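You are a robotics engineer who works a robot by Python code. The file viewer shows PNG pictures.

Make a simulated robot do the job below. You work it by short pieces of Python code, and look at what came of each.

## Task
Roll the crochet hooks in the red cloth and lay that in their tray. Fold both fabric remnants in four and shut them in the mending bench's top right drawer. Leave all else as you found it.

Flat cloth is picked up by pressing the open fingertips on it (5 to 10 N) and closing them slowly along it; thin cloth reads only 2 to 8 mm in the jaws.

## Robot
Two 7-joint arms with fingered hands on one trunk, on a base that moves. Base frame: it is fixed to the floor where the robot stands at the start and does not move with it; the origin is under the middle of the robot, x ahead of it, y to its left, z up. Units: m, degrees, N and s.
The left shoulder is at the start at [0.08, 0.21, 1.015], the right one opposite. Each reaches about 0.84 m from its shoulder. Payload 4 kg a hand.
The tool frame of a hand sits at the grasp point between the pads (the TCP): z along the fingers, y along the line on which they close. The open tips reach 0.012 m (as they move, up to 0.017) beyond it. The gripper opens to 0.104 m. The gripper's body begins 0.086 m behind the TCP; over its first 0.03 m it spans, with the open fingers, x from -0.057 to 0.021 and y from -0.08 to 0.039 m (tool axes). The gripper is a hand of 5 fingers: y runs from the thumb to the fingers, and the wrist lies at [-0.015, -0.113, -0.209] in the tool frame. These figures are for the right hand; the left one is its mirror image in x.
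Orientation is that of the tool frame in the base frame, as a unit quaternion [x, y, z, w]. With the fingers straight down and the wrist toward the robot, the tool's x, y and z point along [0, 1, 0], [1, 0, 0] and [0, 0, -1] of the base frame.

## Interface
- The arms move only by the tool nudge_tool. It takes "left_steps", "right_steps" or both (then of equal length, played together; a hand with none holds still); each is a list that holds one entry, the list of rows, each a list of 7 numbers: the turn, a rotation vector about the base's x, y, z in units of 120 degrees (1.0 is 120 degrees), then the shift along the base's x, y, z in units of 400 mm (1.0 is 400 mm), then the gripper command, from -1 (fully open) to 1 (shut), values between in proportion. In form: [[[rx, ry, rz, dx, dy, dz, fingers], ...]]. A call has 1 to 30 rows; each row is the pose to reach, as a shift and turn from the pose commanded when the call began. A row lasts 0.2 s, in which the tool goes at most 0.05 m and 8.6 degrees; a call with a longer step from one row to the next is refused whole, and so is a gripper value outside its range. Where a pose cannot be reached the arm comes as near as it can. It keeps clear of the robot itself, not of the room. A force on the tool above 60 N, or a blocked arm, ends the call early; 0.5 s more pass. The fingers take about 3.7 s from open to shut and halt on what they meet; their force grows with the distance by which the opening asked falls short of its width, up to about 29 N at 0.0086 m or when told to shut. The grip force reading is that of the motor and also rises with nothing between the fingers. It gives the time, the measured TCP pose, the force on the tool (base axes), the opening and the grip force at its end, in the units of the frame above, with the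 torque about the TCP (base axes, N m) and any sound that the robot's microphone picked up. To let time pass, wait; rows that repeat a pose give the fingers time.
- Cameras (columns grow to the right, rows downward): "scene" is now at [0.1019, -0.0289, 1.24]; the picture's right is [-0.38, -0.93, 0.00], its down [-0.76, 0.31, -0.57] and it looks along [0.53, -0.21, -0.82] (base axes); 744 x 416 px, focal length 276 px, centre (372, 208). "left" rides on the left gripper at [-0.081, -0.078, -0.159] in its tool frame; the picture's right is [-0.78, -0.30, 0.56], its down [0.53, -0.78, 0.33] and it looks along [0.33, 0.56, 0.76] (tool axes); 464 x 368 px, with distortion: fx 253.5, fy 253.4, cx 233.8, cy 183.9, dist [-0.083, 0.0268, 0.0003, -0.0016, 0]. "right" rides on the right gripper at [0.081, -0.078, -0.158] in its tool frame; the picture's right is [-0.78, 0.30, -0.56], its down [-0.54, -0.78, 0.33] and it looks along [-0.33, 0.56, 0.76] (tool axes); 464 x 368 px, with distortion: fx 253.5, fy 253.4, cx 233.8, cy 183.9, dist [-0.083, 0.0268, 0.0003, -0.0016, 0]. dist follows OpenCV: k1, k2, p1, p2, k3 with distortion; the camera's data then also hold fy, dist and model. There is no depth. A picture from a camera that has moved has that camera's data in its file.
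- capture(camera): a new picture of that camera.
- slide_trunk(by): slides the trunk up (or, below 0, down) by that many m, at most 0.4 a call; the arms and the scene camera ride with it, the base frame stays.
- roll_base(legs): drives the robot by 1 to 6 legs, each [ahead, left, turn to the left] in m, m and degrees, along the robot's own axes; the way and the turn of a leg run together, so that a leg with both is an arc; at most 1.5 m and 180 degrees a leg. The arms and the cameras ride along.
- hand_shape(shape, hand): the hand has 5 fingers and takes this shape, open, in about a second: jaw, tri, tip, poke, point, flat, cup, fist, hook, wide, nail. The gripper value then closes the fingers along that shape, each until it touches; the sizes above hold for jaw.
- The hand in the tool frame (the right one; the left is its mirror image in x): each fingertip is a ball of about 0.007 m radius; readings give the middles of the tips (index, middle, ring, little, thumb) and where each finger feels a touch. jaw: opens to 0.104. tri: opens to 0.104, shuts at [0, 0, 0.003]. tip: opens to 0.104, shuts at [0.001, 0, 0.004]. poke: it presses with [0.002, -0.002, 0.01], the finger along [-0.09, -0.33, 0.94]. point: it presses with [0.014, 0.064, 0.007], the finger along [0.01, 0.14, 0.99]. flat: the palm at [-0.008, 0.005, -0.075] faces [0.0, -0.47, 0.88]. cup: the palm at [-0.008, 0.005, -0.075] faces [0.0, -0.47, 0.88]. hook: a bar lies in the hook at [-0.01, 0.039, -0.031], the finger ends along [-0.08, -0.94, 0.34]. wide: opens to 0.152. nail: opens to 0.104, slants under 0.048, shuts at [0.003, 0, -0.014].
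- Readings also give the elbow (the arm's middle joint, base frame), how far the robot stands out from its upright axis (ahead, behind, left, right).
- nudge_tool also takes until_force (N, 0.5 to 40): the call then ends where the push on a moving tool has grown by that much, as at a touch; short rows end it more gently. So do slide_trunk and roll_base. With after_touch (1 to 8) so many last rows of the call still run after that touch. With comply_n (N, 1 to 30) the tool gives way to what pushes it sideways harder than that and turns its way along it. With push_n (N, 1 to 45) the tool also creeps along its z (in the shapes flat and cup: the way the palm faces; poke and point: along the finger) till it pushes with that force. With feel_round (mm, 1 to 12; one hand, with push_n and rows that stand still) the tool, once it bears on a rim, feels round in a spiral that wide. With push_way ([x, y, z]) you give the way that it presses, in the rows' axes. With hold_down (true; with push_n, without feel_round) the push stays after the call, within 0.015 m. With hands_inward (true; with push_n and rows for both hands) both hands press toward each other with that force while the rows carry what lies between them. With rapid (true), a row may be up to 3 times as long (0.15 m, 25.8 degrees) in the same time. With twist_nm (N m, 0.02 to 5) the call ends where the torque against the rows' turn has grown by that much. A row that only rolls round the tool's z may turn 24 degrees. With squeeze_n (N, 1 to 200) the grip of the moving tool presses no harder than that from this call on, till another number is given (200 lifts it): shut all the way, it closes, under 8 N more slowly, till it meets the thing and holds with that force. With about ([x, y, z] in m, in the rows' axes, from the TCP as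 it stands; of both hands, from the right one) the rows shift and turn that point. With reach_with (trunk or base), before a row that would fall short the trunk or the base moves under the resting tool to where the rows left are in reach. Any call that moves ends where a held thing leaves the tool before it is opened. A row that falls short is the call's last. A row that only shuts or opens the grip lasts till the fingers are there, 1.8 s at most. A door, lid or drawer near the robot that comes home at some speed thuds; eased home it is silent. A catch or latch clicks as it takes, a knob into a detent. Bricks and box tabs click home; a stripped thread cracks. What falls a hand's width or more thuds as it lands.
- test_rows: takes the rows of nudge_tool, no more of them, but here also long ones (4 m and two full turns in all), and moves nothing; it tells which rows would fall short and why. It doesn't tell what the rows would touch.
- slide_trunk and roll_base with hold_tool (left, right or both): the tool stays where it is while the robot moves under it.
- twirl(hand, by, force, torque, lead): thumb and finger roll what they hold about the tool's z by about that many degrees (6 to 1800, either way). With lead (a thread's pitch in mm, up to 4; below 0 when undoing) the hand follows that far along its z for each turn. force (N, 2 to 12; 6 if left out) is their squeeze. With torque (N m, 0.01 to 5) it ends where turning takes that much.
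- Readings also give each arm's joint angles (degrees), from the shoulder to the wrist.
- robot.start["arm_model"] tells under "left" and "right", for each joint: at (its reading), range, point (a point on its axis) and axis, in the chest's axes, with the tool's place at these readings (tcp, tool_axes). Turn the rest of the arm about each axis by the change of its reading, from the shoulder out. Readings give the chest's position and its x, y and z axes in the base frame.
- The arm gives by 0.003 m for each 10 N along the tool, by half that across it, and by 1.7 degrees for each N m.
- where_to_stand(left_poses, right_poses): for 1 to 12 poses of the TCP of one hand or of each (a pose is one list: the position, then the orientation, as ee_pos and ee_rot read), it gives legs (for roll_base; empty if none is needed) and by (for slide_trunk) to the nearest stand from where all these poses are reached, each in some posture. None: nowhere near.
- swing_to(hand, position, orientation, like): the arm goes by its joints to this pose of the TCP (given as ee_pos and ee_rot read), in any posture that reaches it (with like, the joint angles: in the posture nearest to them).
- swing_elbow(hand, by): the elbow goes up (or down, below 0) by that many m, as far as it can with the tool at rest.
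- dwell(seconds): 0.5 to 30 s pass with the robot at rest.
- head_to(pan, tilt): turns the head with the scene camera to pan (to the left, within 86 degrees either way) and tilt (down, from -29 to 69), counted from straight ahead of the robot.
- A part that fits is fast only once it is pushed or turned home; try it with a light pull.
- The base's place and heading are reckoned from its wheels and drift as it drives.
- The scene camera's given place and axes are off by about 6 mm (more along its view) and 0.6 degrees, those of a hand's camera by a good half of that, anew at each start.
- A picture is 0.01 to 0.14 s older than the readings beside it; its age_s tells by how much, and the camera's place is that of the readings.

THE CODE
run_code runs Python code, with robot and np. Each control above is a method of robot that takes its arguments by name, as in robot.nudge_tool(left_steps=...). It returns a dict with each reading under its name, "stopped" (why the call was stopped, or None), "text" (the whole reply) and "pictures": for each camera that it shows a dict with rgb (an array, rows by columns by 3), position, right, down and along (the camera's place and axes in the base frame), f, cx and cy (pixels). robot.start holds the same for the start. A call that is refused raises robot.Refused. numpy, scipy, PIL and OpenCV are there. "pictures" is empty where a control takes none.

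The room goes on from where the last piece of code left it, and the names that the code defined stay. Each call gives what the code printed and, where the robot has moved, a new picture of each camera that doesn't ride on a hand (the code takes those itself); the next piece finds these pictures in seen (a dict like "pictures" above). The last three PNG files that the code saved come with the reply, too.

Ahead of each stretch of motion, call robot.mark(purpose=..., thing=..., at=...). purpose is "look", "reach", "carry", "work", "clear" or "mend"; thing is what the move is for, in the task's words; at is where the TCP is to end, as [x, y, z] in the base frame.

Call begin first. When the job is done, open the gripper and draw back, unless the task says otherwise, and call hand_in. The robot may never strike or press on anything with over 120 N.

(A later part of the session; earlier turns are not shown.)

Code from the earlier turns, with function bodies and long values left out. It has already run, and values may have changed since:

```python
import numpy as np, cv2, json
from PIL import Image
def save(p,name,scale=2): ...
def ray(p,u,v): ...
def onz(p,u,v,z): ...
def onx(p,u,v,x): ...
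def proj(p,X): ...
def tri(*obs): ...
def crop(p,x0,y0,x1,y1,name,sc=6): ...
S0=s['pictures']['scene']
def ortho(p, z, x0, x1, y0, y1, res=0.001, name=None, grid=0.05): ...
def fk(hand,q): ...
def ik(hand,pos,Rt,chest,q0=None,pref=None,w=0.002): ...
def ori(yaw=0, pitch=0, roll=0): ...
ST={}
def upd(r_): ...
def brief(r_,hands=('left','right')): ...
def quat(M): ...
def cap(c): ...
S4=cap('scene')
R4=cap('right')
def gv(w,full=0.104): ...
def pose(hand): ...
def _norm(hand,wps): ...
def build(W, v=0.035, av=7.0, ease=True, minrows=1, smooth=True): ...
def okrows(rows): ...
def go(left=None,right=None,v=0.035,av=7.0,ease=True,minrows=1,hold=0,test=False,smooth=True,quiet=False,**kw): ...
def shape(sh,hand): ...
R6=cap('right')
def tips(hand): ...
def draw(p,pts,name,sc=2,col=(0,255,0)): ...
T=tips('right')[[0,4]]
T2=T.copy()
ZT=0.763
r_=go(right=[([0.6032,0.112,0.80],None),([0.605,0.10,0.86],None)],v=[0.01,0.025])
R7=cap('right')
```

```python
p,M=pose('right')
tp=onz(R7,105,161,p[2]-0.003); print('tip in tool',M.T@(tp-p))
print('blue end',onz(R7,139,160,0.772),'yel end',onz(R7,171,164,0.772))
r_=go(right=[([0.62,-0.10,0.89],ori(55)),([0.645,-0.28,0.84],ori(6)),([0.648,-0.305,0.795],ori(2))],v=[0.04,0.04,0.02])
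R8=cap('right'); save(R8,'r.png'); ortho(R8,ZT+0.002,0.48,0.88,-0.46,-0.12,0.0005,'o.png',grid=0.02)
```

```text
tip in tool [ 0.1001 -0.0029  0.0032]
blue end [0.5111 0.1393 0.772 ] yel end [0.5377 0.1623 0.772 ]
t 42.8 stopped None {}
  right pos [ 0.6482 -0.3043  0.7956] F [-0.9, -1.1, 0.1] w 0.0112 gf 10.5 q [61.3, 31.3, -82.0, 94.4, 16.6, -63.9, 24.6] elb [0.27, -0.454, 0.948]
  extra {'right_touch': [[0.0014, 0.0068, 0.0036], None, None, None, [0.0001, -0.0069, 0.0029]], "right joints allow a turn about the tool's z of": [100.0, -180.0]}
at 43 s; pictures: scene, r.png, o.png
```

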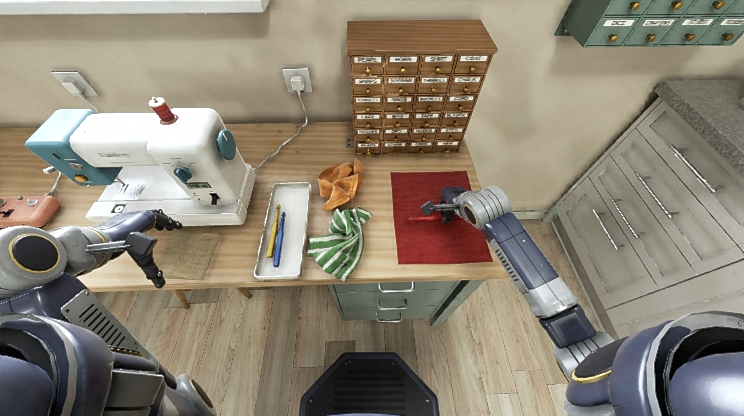

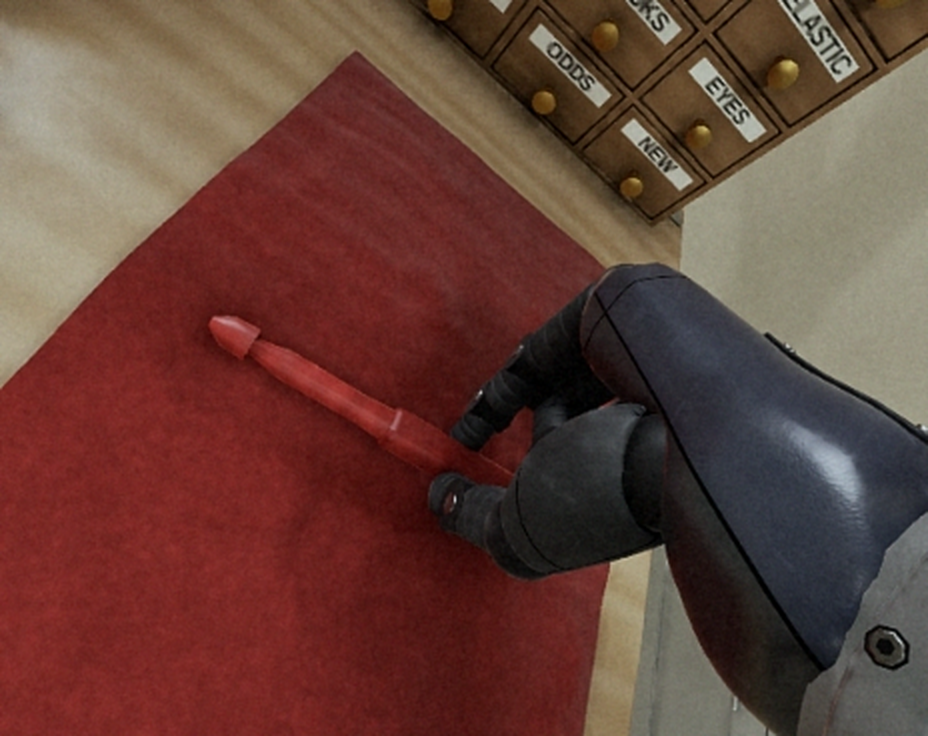

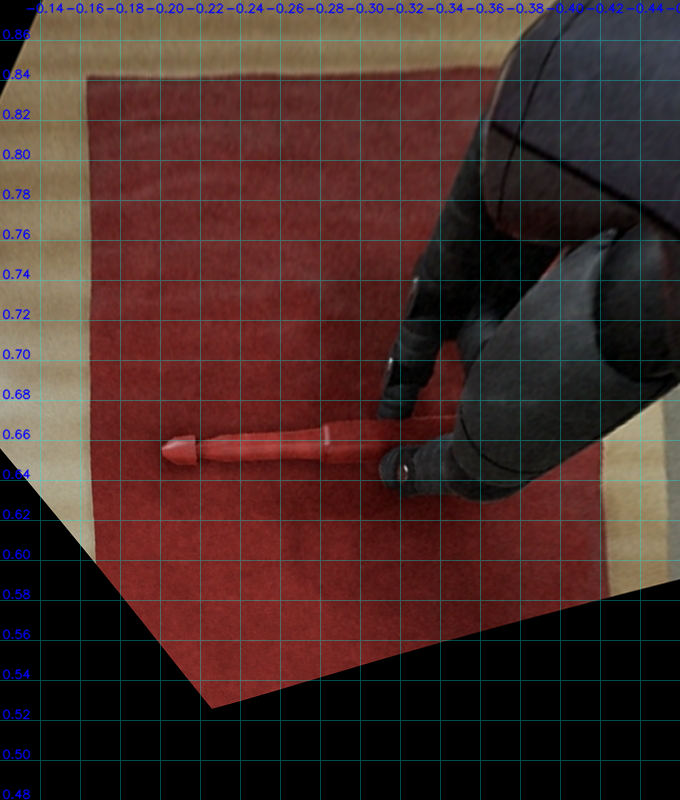

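```python
r_=go(right=[([0.648,-0.307,0.768],ori(0))],v=0.004,ease=False,until_force=5)
z=ST['right_ee_pos'][2]
robot.mark(purpose='clear',thing='red crochet hook',at=[0.645,-0.30,0.83])
r_=go(right=[([0.648,-0.307,z+0.0015],None,gv(0.022))],hold=2)
robot.mark(purpose='reach',thing='blue crochet hook',at=[0.578,0.139,0.777])
r_=go(right=[([0.646,-0.305,0.82],None),([0.61,-0.10,0.89],ori(50)),([0.58,0.11,0.86],ori(88)),([0.578,0.138,0.803],ori(90.5),gv(0.019))],v=[0.02,0.045,0.045,0.025],av=8)
R9=cap('right');T=tips('right')[[0,4]]; T2=T.copy(); T2[:,2]=0.773
draw(R9,np.vstack([T,T2]),'r.png',3); print(T)
```

```text
t 45.0 stopped stopped in row 7 (right hand): the force on the tool changed by as much as was asked; the commanded pose now lies on the row's line, as far along as the tool got {}
  right pos [ 0.6478 -0.3064  0.7719] F [-0.1, -0.9, 1.3] w 0.0126 gf 10.4 q [62.7, 28.1, -83.1, 91.5, 12.9, -60.1, 25.3] elb [0.26, -0.442, 0.94]
  extra {'right_touch': [[0.0019, 0.0069, 0.0032], None, None, None, [0.0, -0.0076, 0.0019]], "right joints allow a turn about the tool's z of": [160.0, -180.0], 'stopped in row 7 (right hand)': "the force on the tool changed by as much as was asked; the commanded pose now lies on the row's line, as far along as the tool got"}
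t 46.0 stopped None {}
  right pos [ 0.6477 -0.3072  0.7733] F [-0.5, -0.6, -0.9] w 0.0197 gf 0.1 q [62.9, 28.2, -83.1, 91.7, 13.1, -60.4, 25.1] elb [0.26, -0.443, 0.94]
  extra {'left_mean force': [-0.86, 0.21, -0.31], 'right_mean force': [-0.64, -0.55, -0.9], "right joints allow a turn about the tool's z of": [160.0, -180.0]}
t 50.9 stopped None {}
  right pos [0.5785 0.1382 0.8026] F [-0.2, -1.2, 0.9] w 0.0173 gf 0.0 q [-19.5, 58.2, -66.0, 44.5, 74.4, -51.6, -40.2] elb [0.455, -0.242, 1.041]
  extra {"right joints allow a turn about the tool's z of": [120.0, -30.0]}
[[0.5778 0.1555 0.797 ]
 [0.5784 0.1203 0.8   ]]
at 51 s; pictures: scene, r.png
```

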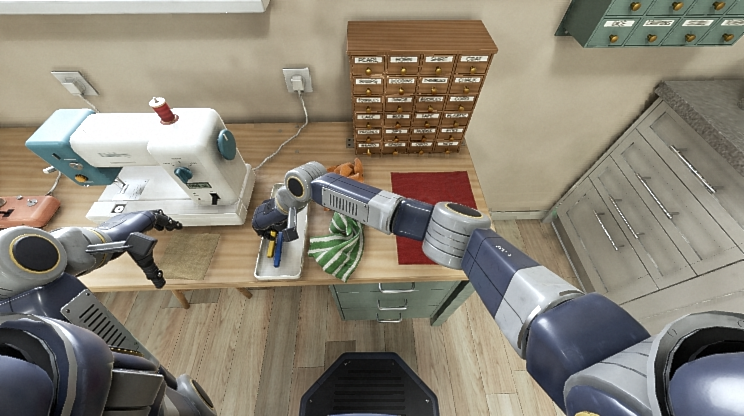

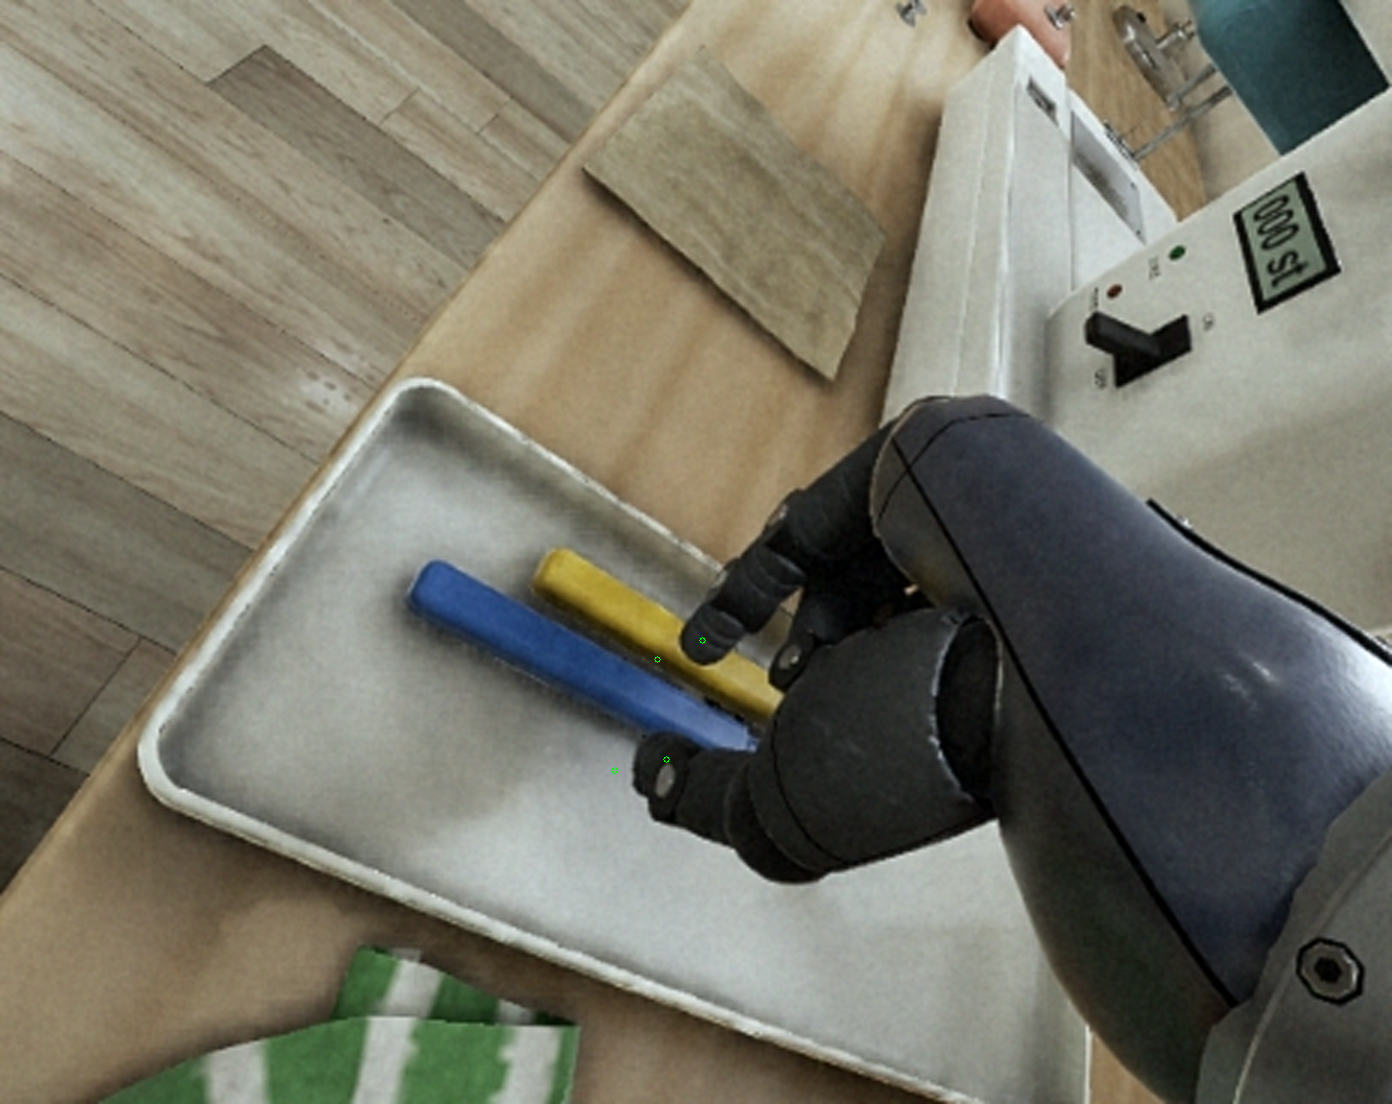

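```python
r_=go(right=[([0.578,0.134,0.79],None),([0.578,0.134,0.772],None)],v=[0.006,0.004],ease=False,until_force=5); print(tips('right')[[0,4]])
R9=cap('right'); save(R9,'r.png')
```

```text
t 52.6 stopped stopped in row 5 (right hand): the force on the tool changed by as much as was asked; the commanded pose now lies on the row's line, as far along as the tool got {}
  right pos [0.5777 0.1342 0.7872] F [-0.5, -0.9, 1.0] w 0.0184 gf 0.0 q [-19.5, 56.4, -65.4, 43.5, 74.3, -50.2, -42.3] elb [0.45, -0.244, 1.033]
  extra {'right_touch': [[0.0006, 0.0155, 0.0091], None, None, None, None], "right joints allow a turn about the tool's z of": [120.0, -30.0], 'stopped in row 5 (right hand)': "the force on the tool changed by as much as was asked; the commanded pose now lies on the row's line, as far along as the tool got"}
[[0.5784 0.152  0.7834]
 [0.5775 0.1163 0.7845]]
at 53 s; pictures: scene, r.png
```

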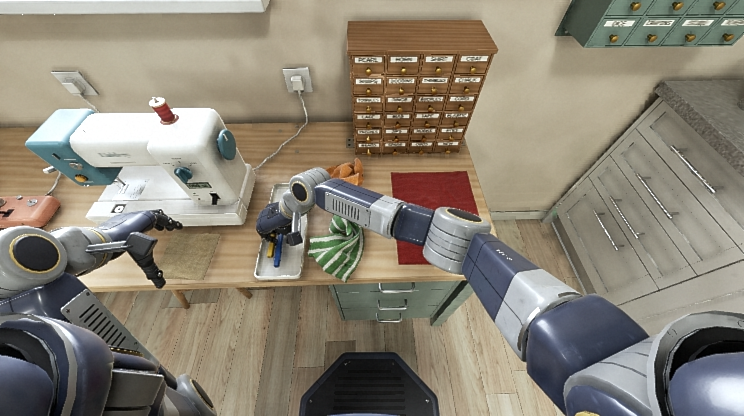

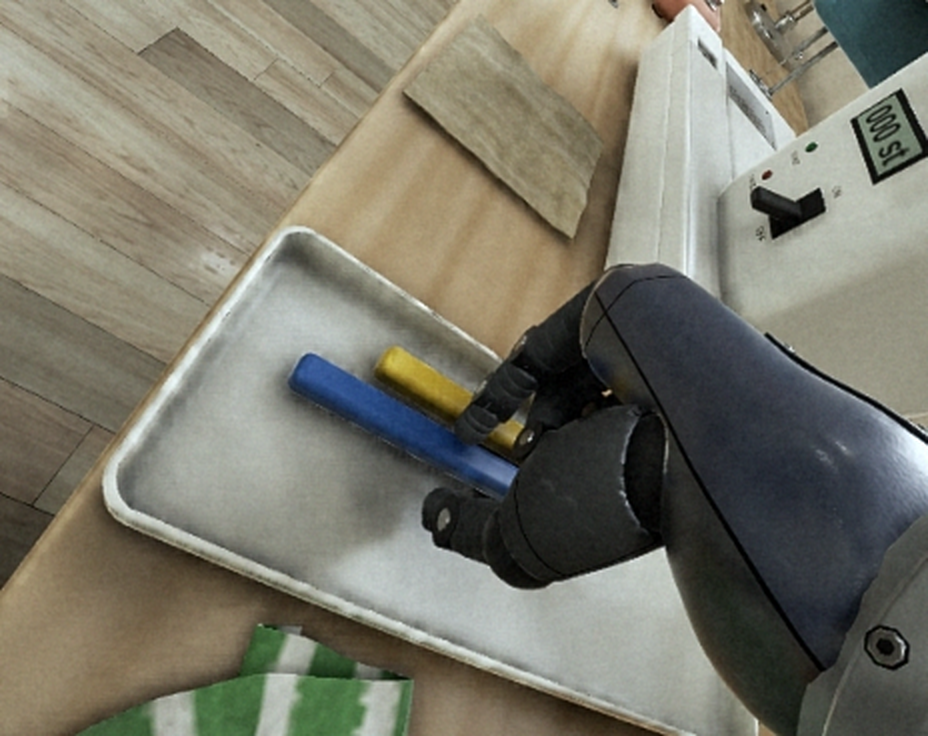

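```python
r_=go(right=[([0.578,0.126,0.785],None),([0.578,0.124,0.772],None)],v=[0.003,0.003],ease=False,until_force=7); print(tips('right')[[0,4]])
R9=cap('right'); save(R9,'r.png')
```

```text
t 54.3 stopped stopped in row 6 (right hand): the force on the tool changed by as much as was asked; the commanded pose now lies on the row's line, as far along as the tool got {}
  right pos [0.5778 0.1261 0.7873] F [-0.1, -0.2, -0.6] w 0.0184 gf 0.1 q [-17.5, 55.4, -65.5, 45.7, 73.5, -50.6, -42.2] elb [0.45, -0.254, 1.029]
  extra {'right_touch': [[0.0002, 0.0155, 0.0106], None, None, None, None], "right joints allow a turn about the tool's z of": [130.0, -30.0], 'stopped in row 6 (right hand)': "the force on the tool changed by as much as was asked; the commanded pose now lies on the row's line, as far along as the tool got"}
[[0.5785 0.1439 0.7835]
 [0.5777 0.1082 0.7846]]
at 54 s; pictures: scene, r.png
```

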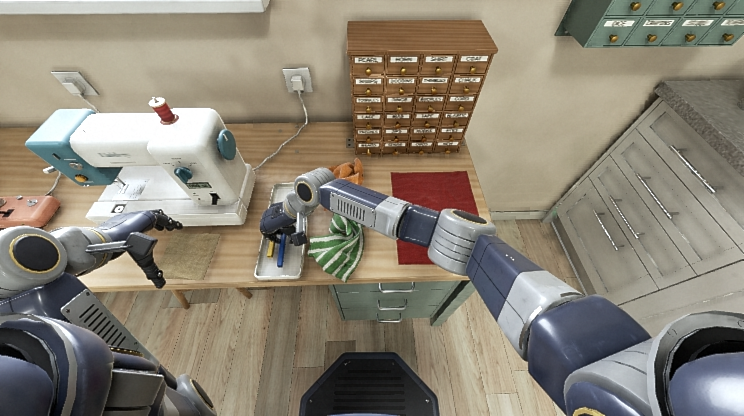

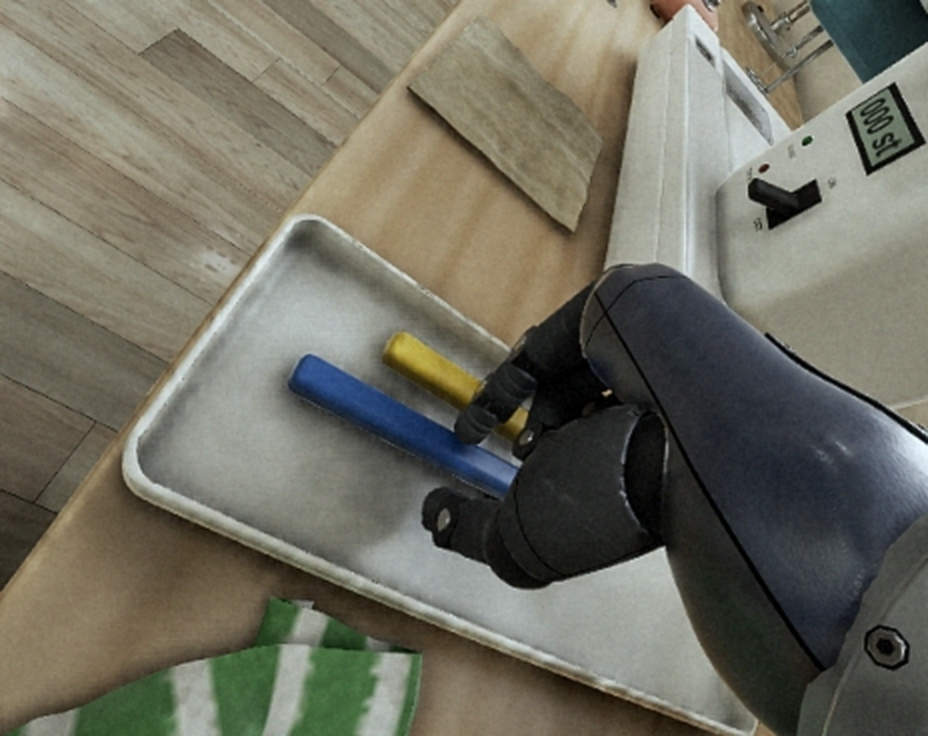

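```python
r_=go(right=[([0.578,0.128,0.7895],None),([0.578,0.1315,0.788],None),([0.578,0.1315,0.772],None)],v=0.004,ease=False,until_force=5); print(tips('right')[[0,4]])
if ST['right_ee_pos'][2]<0.780:
    robot.mark(purpose='carry',thing='blue crochet hook',at=[0.62,-0.28,0.773])
    r_=go(right=[([0.578,0.1315,0.7775],None,1.0)],hold=3,squeeze_n=10)
    r_=go(right=[([0.578,0.1315,0.80],None),([0.585,0.11,0.86],None)],v=[0.01,0.025])
R9=cap('right'); save(R9,'r.png')
```

```text
t 56.2 stopped stopped in row 6 (right hand): the force on the tool changed by as much as was asked; the commanded pose now lies on the row's line, as far along as the tool got {}
  right pos [0.5784 0.131  0.7765] F [-0.2, 0.0, -0.2] w 0.0177 gf 0.0 q [-19.9, 55.5, -64.5, 42.1, 74.0, -49.8, -43.8] elb [0.447, -0.244, 1.029]
  extra {'right_touch': [None, None, None, None, [0.0051, -0.0205, 0.0132]], "right joints allow a turn about the tool's z of": [120.0, -30.0], 'stopped in row 6 (right hand)': "the force on the tool changed by as much as was asked; the commanded pose now lies on the row's line, as far along as the tool got"}
[[0.5783 0.1463 0.7726]
 [0.5782 0.1131 0.7739]]
t 57.5 stopped None {}
  right pos [0.578  0.1306 0.7772] F [-1.6, 0.0, -1.0] w 0.0092 gf 10.4 q [-19.7, 55.4, -64.5, 42.4, 73.9, -49.8, -43.6] elb [0.447, -0.244, 1.029]
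  extra {'left_mean force': [0.26, 1.97, 0.22], 'right_mean force': [-1.64, 0.06, -1.25], 'right_touch': [[0.0002, 0.0074, 0.0041], None, None, None, [0.0001, -0.0069, 0.0033]], "right joints allow a turn about the tool's z of": [120.0, -30.0]}
t 59.3 stopped None {}
  right pos [0.5849 0.1097 0.86  ] F [0.0, -2.0, -0.5] w 0.0092 gf 10.3 q [-11.7, 60.2, -65.5, 56.5, 71.9, -59.6, -34.6] elb [0.468, -0.275, 1.05]
  extra {'right_touch': [[-0.0003, 0.0072, 0.004], None, None, None, [0.0003, -0.007, 0.0028]], "right joints allow a turn about the tool's z of": [140.0, -40.0]}
at 59 s; pictures: scene, r.png
```

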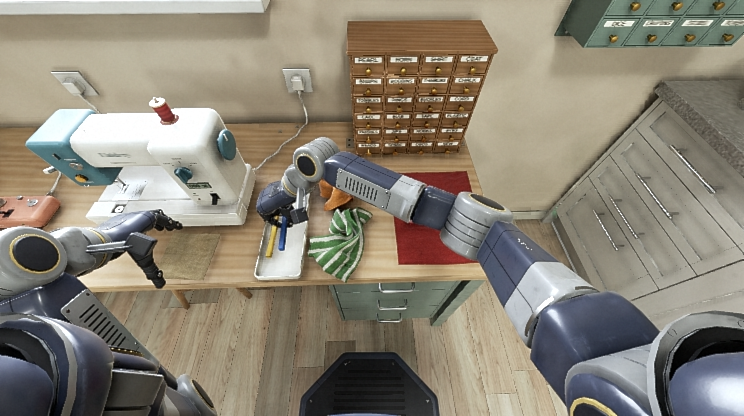

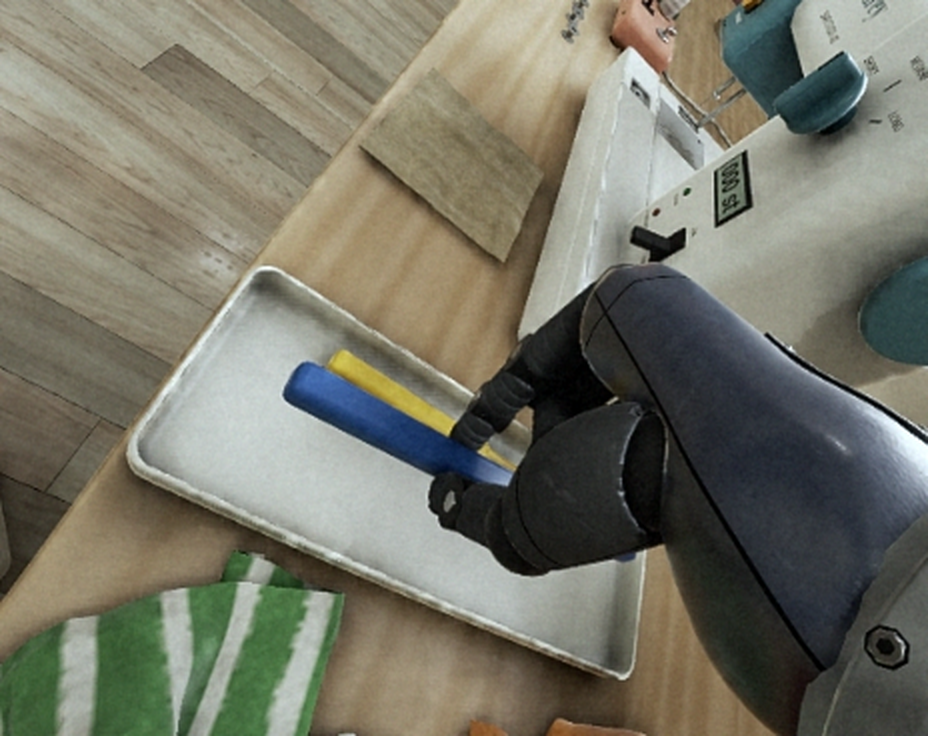

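```python
p,M=pose('right')
tp=onz(R9,147,192,p[2]-0.003); print('end in tool',M.T@(tp-p))
print('yel end',onz(R9,169,181,0.772),'yel mid',onz(R9,220,211,0.772))
r_=go(right=[([0.60,-0.10,0.89],ori(55)),([0.615,-0.26,0.84],ori(6)),([0.618,-0.275,0.792],ori(1))],v=[0.04,0.04,0.02])
R8=cap('right'); save(R8,'r.png'); ortho(R8,0.768,0.48,0.88,-0.46,-0.12,0.0005,'o.png',grid=0.02)
```

```text
end in tool [ 0.0675 -0.0067  0.0027]
yel end [0.5383 0.1645 0.772 ] yel mid [0.6071 0.1674 0.772 ]
t 63.1 stopped None {}
  right pos [ 0.6178 -0.2752  0.7919] F [0.6, -1.4, -0.8] w 0.0092 gf 10.0 q [66.1, 20.1, -84.4, 100.2, 6.8, -66.6, 22.7] elb [0.236, -0.41, 0.923]
  extra {'right_touch': [[0.0, 0.0073, 0.0043], None, None, None, [0.0006, -0.0074, 0.003]], "right joints allow a turn about the tool's z of": [90.0, -200.0]}
at 63 s; pictures: scene, r.png, o.png
```

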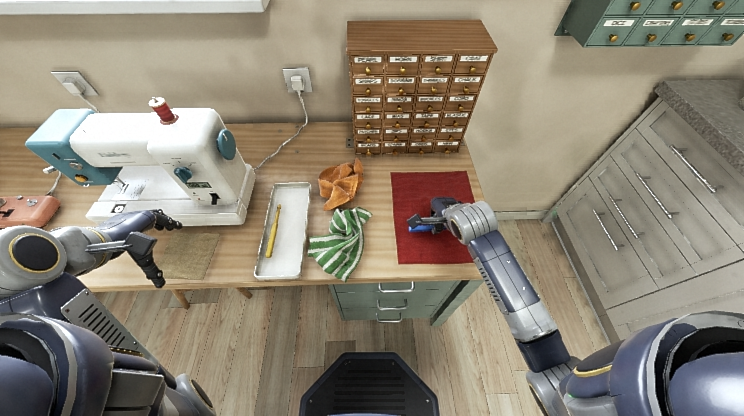

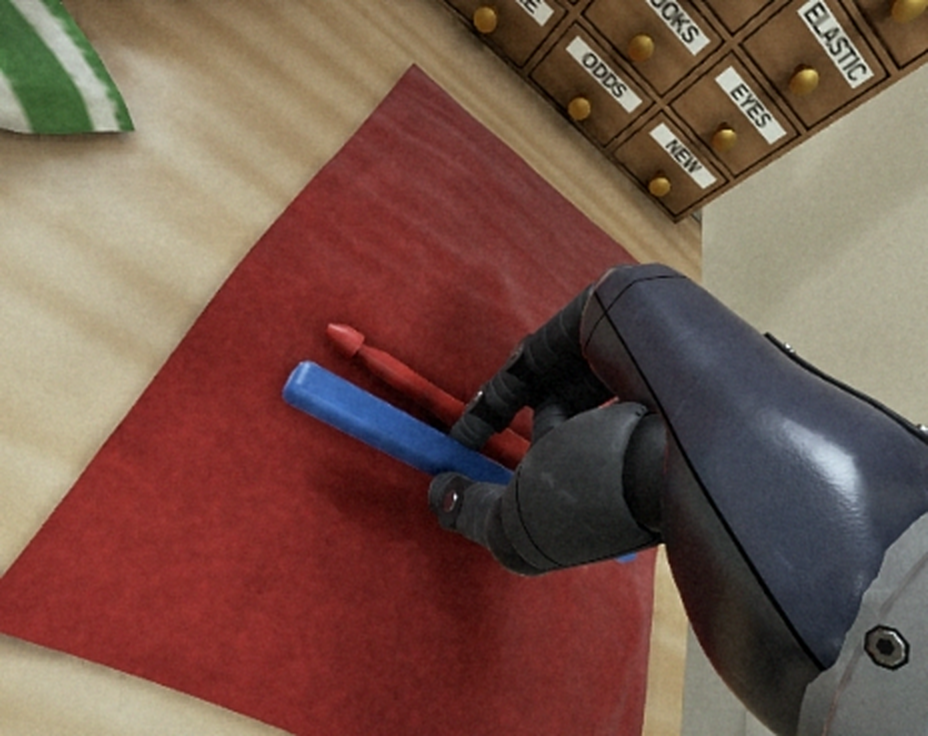

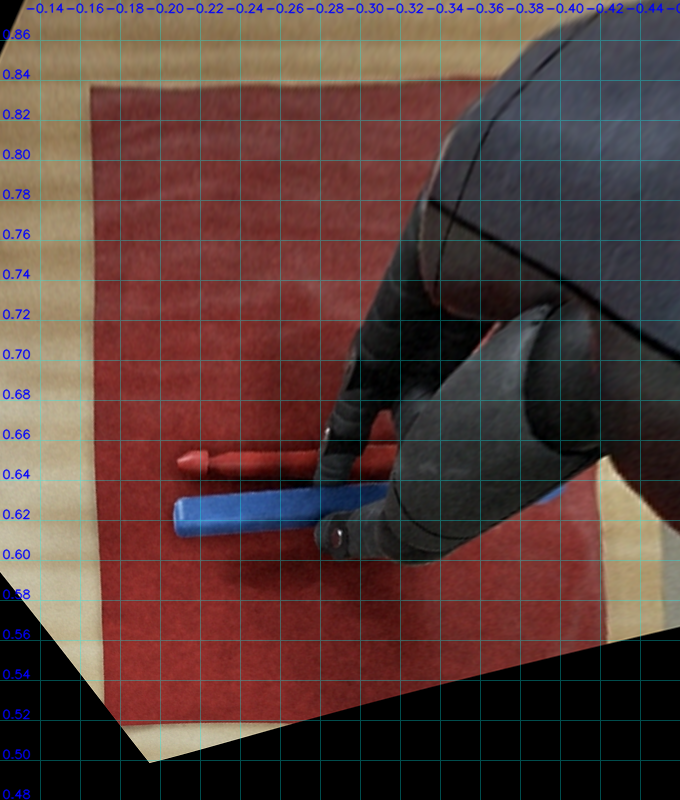

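```python
r_=go(right=[([0.618,-0.275,0.769],ori(-1))],v=0.004,ease=False,until_force=5)
z=ST['right_ee_pos'][2]
robot.mark(purpose='clear',thing='blue crochet hook',at=[0.615,-0.275,0.83])
r_=go(right=[([0.616,-0.275,z+0.0015],None,gv(0.019))],hold=2)
robot.mark(purpose='reach',thing='yellow crochet hook',at=[0.603,0.166,0.777])
r_=go(right=[([0.615,-0.273,0.82],None),([0.60,-0.10,0.89],ori(50)),([0.60,0.13,0.86],ori(88)),([0.602,0.1645,0.803],ori(91),gv(0.021))],v=[0.02,0.045,0.045,0.025],av=8)
R9=cap('right');T=tips('right')[[0,4]]; T2=T.copy(); T2[:,2]=0.773
draw(R9,np.vstack([T,T2]),'r.png',3); print(T)
```

```text
t 65.1 stopped stopped in row 6 (right hand): the force on the tool changed by as much as was asked; the commanded pose now lies on the row's line, as far along as the tool got {}
  right pos [ 0.6178 -0.2748  0.7726] F [-0.9, -1.4, 1.1] w 0.0092 gf 10.2 q [67.0, 17.6, -85.1, 97.3, 3.7, -63.9, 23.8] elb [0.23, -0.399, 0.919]
  extra {'right_touch': [[0.0, 0.0071, 0.0044], None, None, None, [-0.0006, -0.0076, 0.0035]], "right joints allow a turn about the tool's z of": [100.0, -200.0], 'stopped in row 6 (right hand)': "the force on the tool changed by as much as was asked; the commanded pose now lies on the row's line, as far along as the tool got"}
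t 66.1 stopped None {}
  right pos [ 0.6159 -0.2749  0.7735] F [-0.2, -0.9, -1.5] w 0.0201 gf 0.1 q [68.0, 17.2, -85.8, 97.9, 3.6, -64.2, 23.3] elb [0.228, -0.398, 0.919]
  extra {'left_mean force': [-1.06, 1.15, 0.6], 'right_mean force': [-0.12, -0.72, -1.22], "right joints allow a turn about the tool's z of": [90.0, -200.0]}
t 70.6 stopped None {}
  right pos [0.602  0.1656 0.8026] F [0.6, -1.4, -1.4] w 0.0207 gf 0.1 q [-29.9, 62.5, -56.6, 26.6, 77.4, -51.8, -50.7] elb [0.448, -0.193, 1.0581]
  extra {"right joints allow a turn about the tool's z of": [110.0, -10.0]}
[[0.6014 0.1826 0.7981]
 [0.6021 0.1463 0.7998]]
at 71 s; pictures: scene, r.png
```

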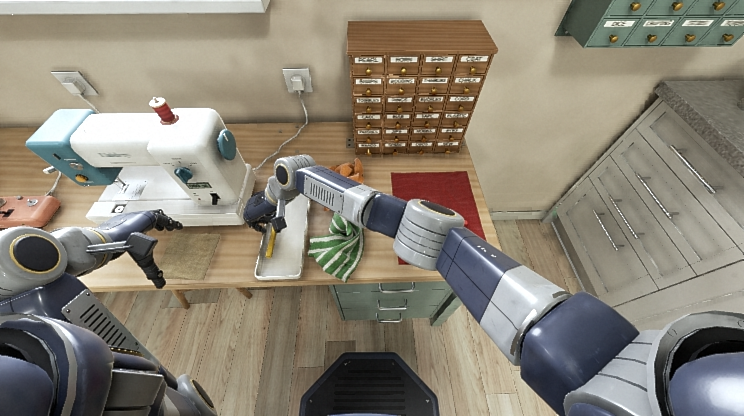

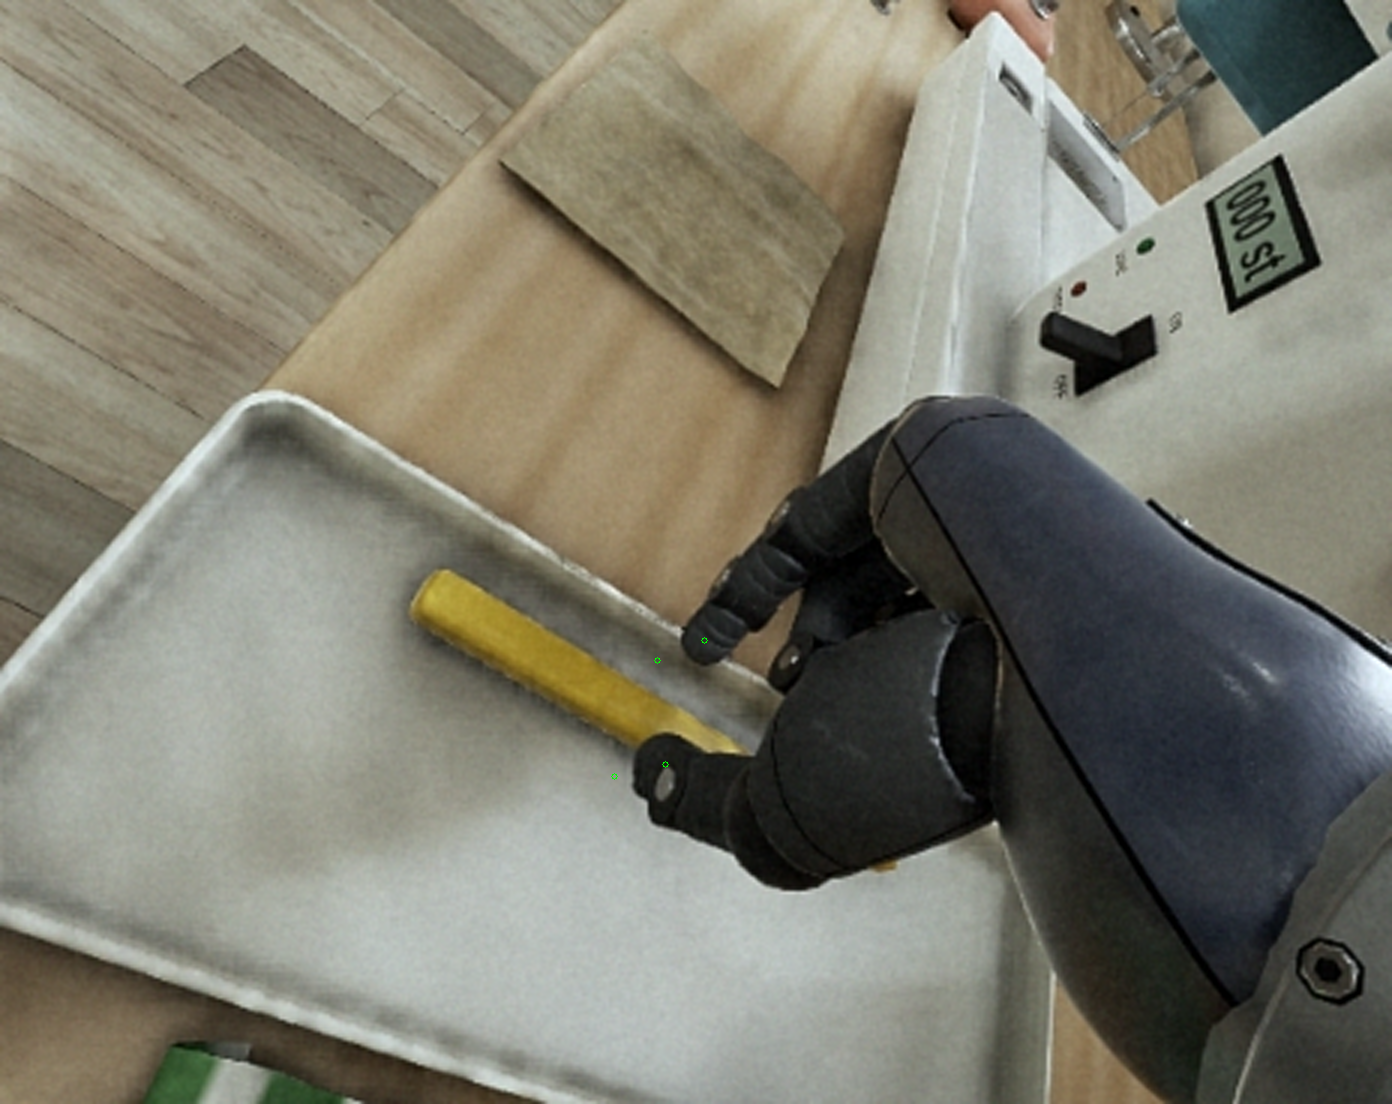

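```python
r_=go(right=[([0.602,0.163,0.772],None)],v=0.004,ease=False,until_force=5)
if ST['right_ee_pos'][2]<0.780:
    robot.mark(purpose='carry',thing='yellow crochet hook',at=[0.59,-0.275,0.773])
    r_=go(right=[([0.602,0.1635,0.7775],None,1.0)],hold=3,squeeze_n=10)
    r_=go(right=[([0.602,0.160,0.80],None),([0.60,0.13,0.86],None)],v=[0.01,0.025])
    R9=cap('right'); save(R9,'r1.png')
    if 0.006<ST['right_gripper_width']<0.016:
        r_=go(right=[([0.59,-0.10,0.89],ori(55)),([0.586,-0.26,0.84],ori(6)),([0.588,-0.273,0.792],ori(0))],v=[0.04,0.04,0.02])
R8=cap('right'); save(R8,'r.png'); ortho(R8,0.768,0.48,0.88,-0.46,-0.12,0.0005,'o.png',grid=0.02)
```

```text
t 72.8 stopped stopped in row 8 (right hand): the force on the tool changed by as much as was asked; the commanded pose now lies on the row's line, as far along as the tool got {}
  right pos [0.6027 0.1637 0.7784] F [-0.2, -1.7, -0.1] w 0.0224 gf 0.0 q [-32.2, 61.6, -54.4, 21.2, 78.8, -49.6, -55.7] elb [0.44, -0.185, 1.054]
  extra {'right_touch': [[-0.0011, 0.0311, -0.0139], None, None, None, None], "right joints allow a turn about the tool's z of": [100.0, -10.0], 'stopped in row 8 (right hand)': "the force on the tool changed by as much as was asked; the commanded pose now lies on the row's line, as far along as the tool got"}
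t 74.1 stopped None {}
  right pos [0.6017 0.1626 0.7773] F [0.0, -1.6, 1.0] w 0.0092 gf 10.2 q [-31.9, 61.3, -54.6, 21.8, 78.5, -49.6, -55.4] elb [0.44, -0.187, 1.052]
  extra {'left_mean force': [-0.25, 0.88, 0.09], 'right_mean force': [0.02, -1.51, 1.08], 'right_touch': [[-0.0001, 0.0069, 0.0039], None, None, None, [-0.0003, -0.0072, 0.0033]], "right joints allow a turn about the tool's z of": [100.0, -10.0]}
t 75.9 stopped None {}
  right pos [0.5995 0.1298 0.86  ] F [0.0, 0.1, -1.4] w 0.0099 gf 10.4 q [-18.3, 61.2, -58.1, 47.4, 70.4, -60.7, -39.3] elb [0.463, -0.244, 1.053]
  extra {'right_touch': [[0.0002, 0.0071, 0.0034], None, None, None, [0.001, -0.0074, 0.0028]], "right joints allow a turn about the tool's z of": [130.0, -30.0]}
t 80.1 stopped None {}
  right pos [ 0.5888 -0.2734  0.7924] F [-0.4, -1.0, 0.4] w 0.0099 gf 10.4 q [79.6, -4.0, -81.1, 105.4, -4.4, -67.8, -0.1] elb [0.189, -0.29, 0.907]
  extra {'right_touch': [[-0.0003, 0.0074, 0.0038], None, None, None, [0.0007, -0.0063, 0.0022]], "right joints allow a turn about the tool's z of": [70.0, -210.0]}
at 80 s; pictures: scene, r1.png, r.png, o.png
```

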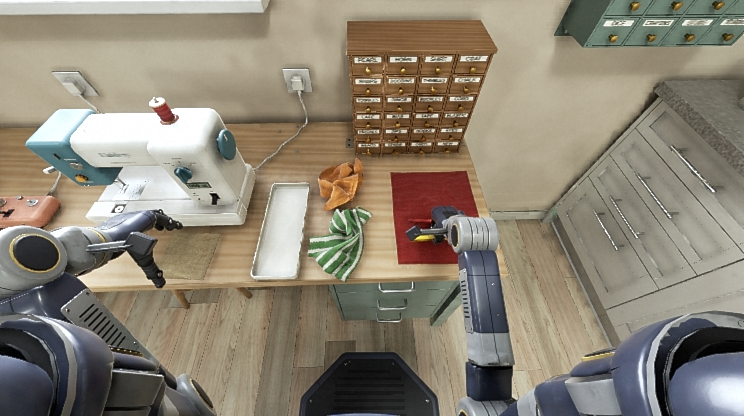

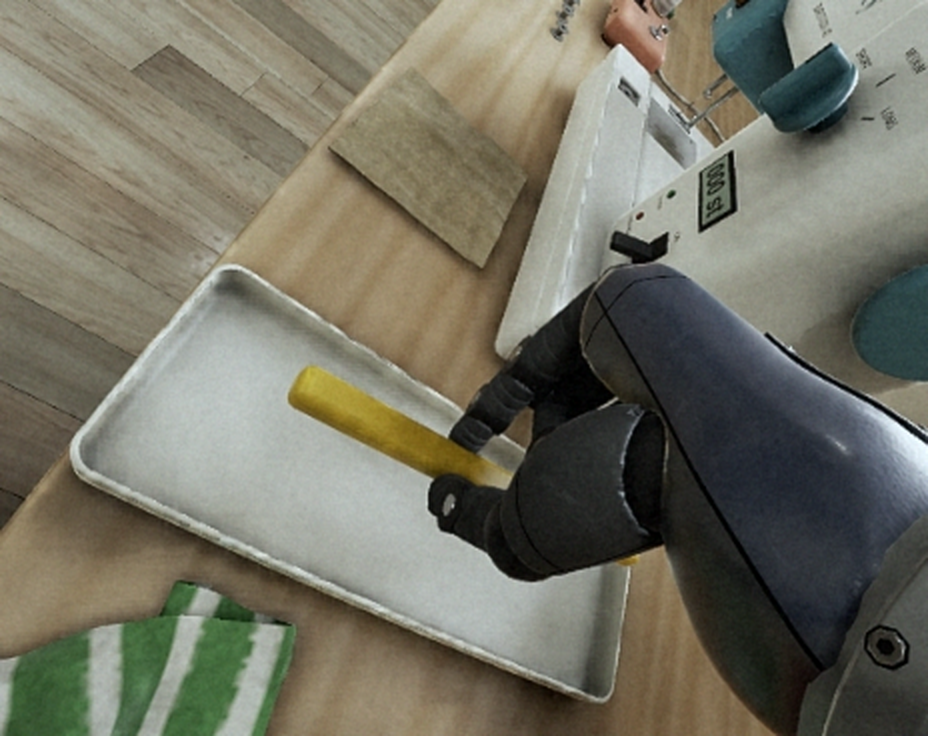

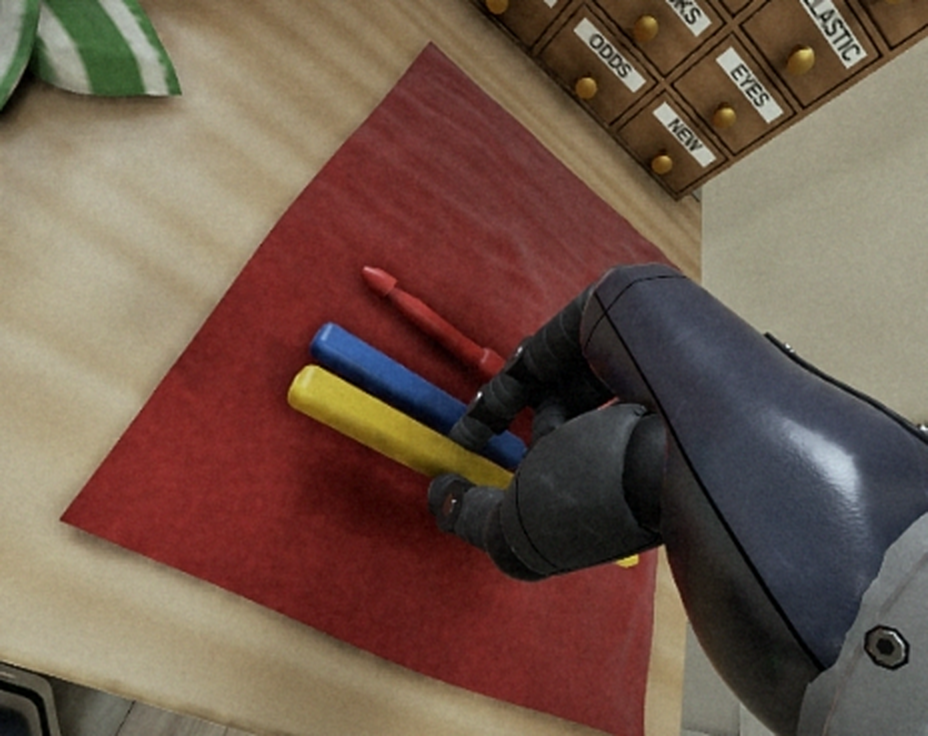

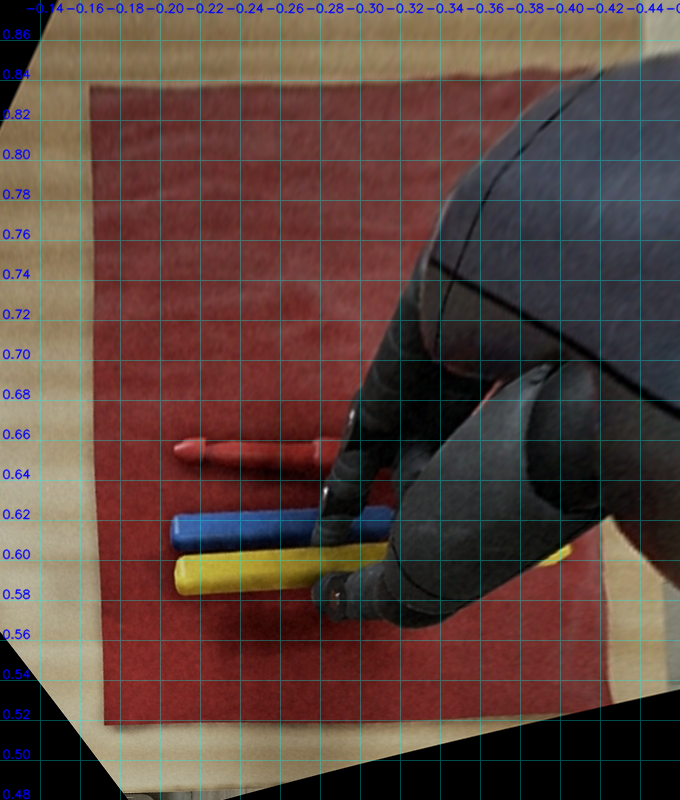

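```python
r_=go(right=[([0.587,-0.274,0.769],ori(-1))],v=0.004,ease=False,until_force=5)
z=ST['right_ee_pos'][2]
robot.mark(purpose='clear',thing='yellow crochet hook',at=[0.60,-0.285,0.81])
r_=go(right=[([0.585,-0.274,z+0.0015],None,gv(0.019))],hold=2)
r_=go(right=[([0.585,-0.274,0.795],None),([0.621,-0.292,0.81],ori(1))],v=0.012)
robot.mark(purpose='work',thing='crochet hooks',at=[0.621,-0.292,0.777])
r_=shape('jaw','right'); print(r_['right_fingertips'])
R8=cap('right');T=tips('right'); T2=T.copy(); T2[:,2]=0.769
draw(R8,np.vstack([T,T2]),'r.png',2); ortho(R8,0.768,0.48,0.88,-0.46,-0.12,0.0005,'o.png',grid=0.02)
```

```text
t 82.1 stopped stopped in row 6 (right hand): the force on the tool changed by as much as was asked; the commanded pose now lies on the row's line, as far along as the tool got {}
  right pos [ 0.587  -0.2734  0.7727] F [-0.4, -1.8, 0.0] w 0.0102 gf 10.1 q [76.7, -9.9, -73.4, 102.8, -6.7, -62.9, -4.7] elb [0.181, -0.259, 0.911]
  extra {'right_touch': [[0.0009, 0.0065, 0.0039], None, None, None, [0.001, -0.0085, 0.0026]], "right joints allow a turn about the tool's z of": [70.0, -210.0], 'stopped in row 6 (right hand)': "the force on the tool changed by as much as was asked; the commanded pose now lies on the row's line, as far along as the tool got"}
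t 83.2 stopped None {}
  right pos [ 0.5848 -0.2742  0.774 ] F [0.0, -1.9, 0.0] w 0.0177 gf 0.1 q [76.0, -10.8, -71.9, 103.5, -6.8, -63.0, -5.9] elb [0.18, -0.254, 0.913]
  extra {'left_mean force': [-0.61, -0.15, -0.05], 'right_mean force': [-0.7, -1.5, -0.63], "right joints allow a turn about the tool's z of": [70.0, -210.0]}
t 86.0 stopped None {}
  right pos [ 0.6205 -0.2917  0.8093] F [1.0, -1.7, -1.2] w 0.0187 gf 0.1 q [63.5, 17.8, -75.7, 101.9, 8.0, -69.7, 16.0] elb [0.235, -0.396, 0.92]
  extra {"right joints allow a turn about the tool's z of": [80.0, -200.0]}
[[0.0054, 0.0581, 0.002], [-0.0102, 0.0561, 0.0038], [-0.0263, 0.0515, 0.0016], [-0.043, 0.0497, -0.0163], [0.0009, -0.0577, 0.0018]]
at 87 s; pictures: scene, r.png, o.png
```

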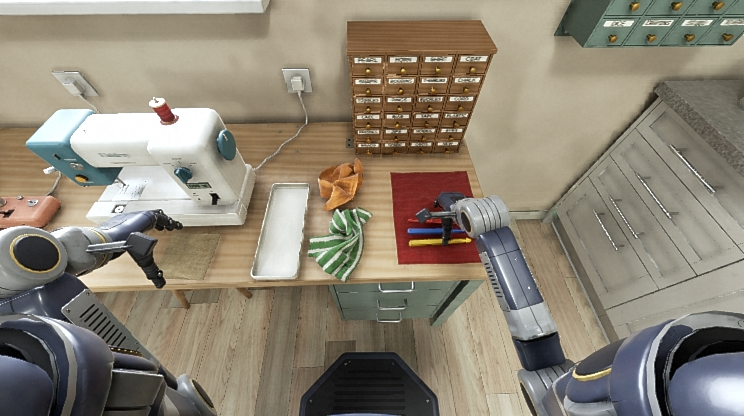

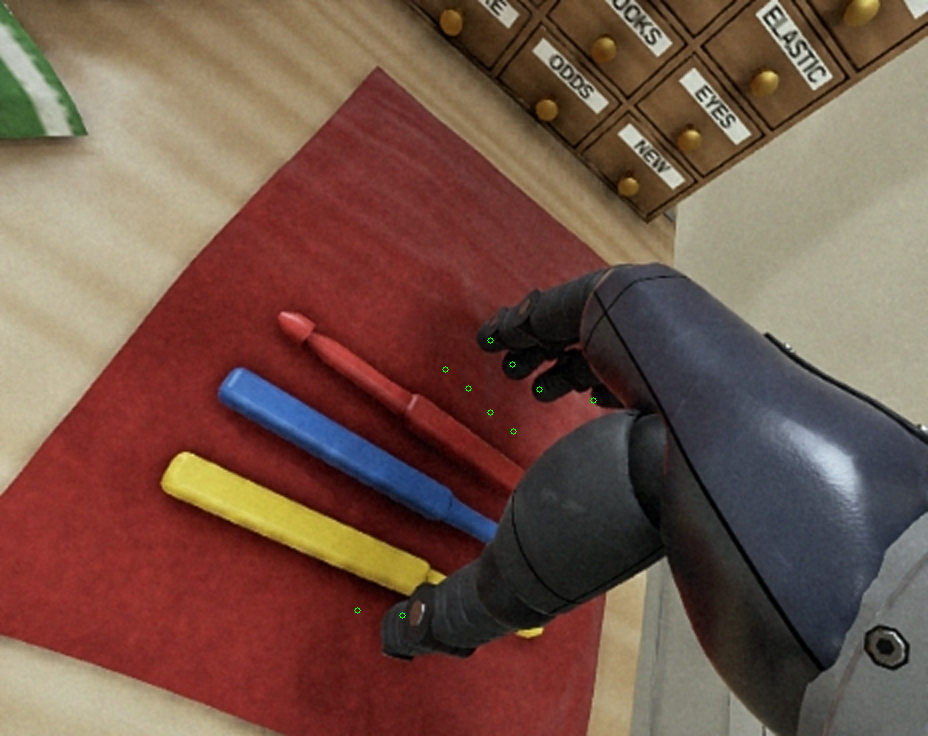

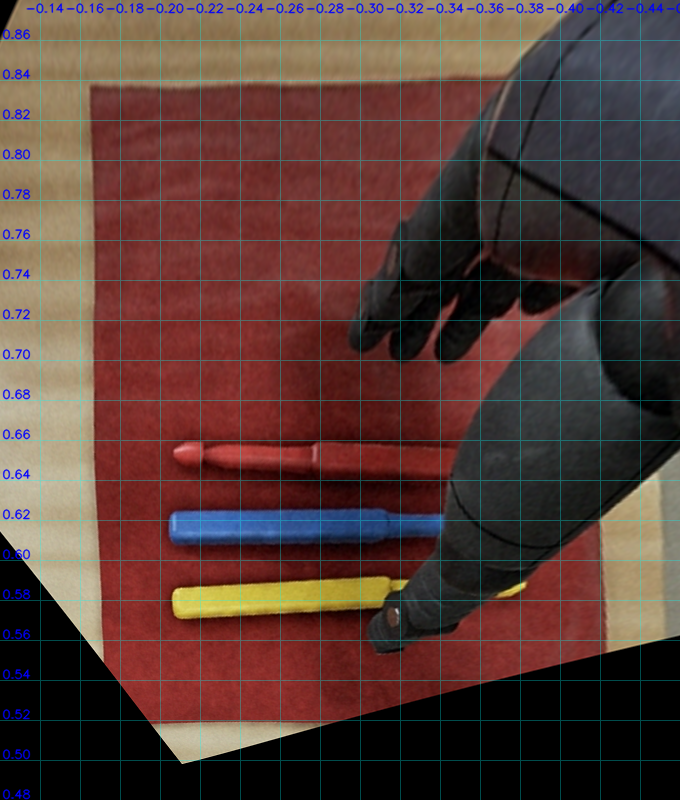

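```python
r_=go(right=[([0.620,-0.284,0.7755],ori(1.5),gv(0.098))],v=0.012)
r_=go(right=[([0.624,-0.284,0.7755],None,gv(0.036))],minrows=12,hold=2,squeeze_n=4); print(r_['right_fingertips'])
R8=cap('right'); save(R8,'r.png'); ortho(R8,0.768,0.48,0.88,-0.46,-0.12,0.0005,'o.png',grid=0.02)
```

```text
t 90.7 stopped None {}
  right pos [ 0.6202 -0.2841  0.7754] F [-1.0, -0.9, 0.2] w 0.0962 gf 0.0 q [65.5, 13.8, -77.5, 97.2, 5.3, -63.8, 13.9] elb [0.224, -0.379, 0.914]
  extra {"right joints allow a turn about the tool's z of": [100.0, -190.0]}
t 97.1 stopped None {}
  right pos [ 0.6239 -0.2837  0.7757] F [-0.8, -0.6, -0.6] w 0.0394 gf 4.1 q [63.8, 15.0, -76.8, 96.5, 5.8, -63.7, 15.1] elb [0.228, -0.384, 0.916]
  extra {'left_mean force': [-0.4, -1.57, 0.32], 'right_mean force': [-0.86, -0.66, -0.51], 'right_touch': [[0.0058, 0.0223, 0.0038], [-0.0111, 0.0211, 0.0038], [-0.0264, 0.0202, 0.0012], None, [0.0005, -0.0196, 0.0029]], "right joints allow a turn about the tool's z of": [100.0, -190.0]}
[[0.0052, 0.0266, 0.0043], [-0.0108, 0.028, 0.0037], [-0.0268, 0.0254, 0.0011], [-0.0427, 0.024, -0.0122], [0.0008, -0.0276, 0.0029]]
at 97 s; pictures: scene, r.png, o.png
```

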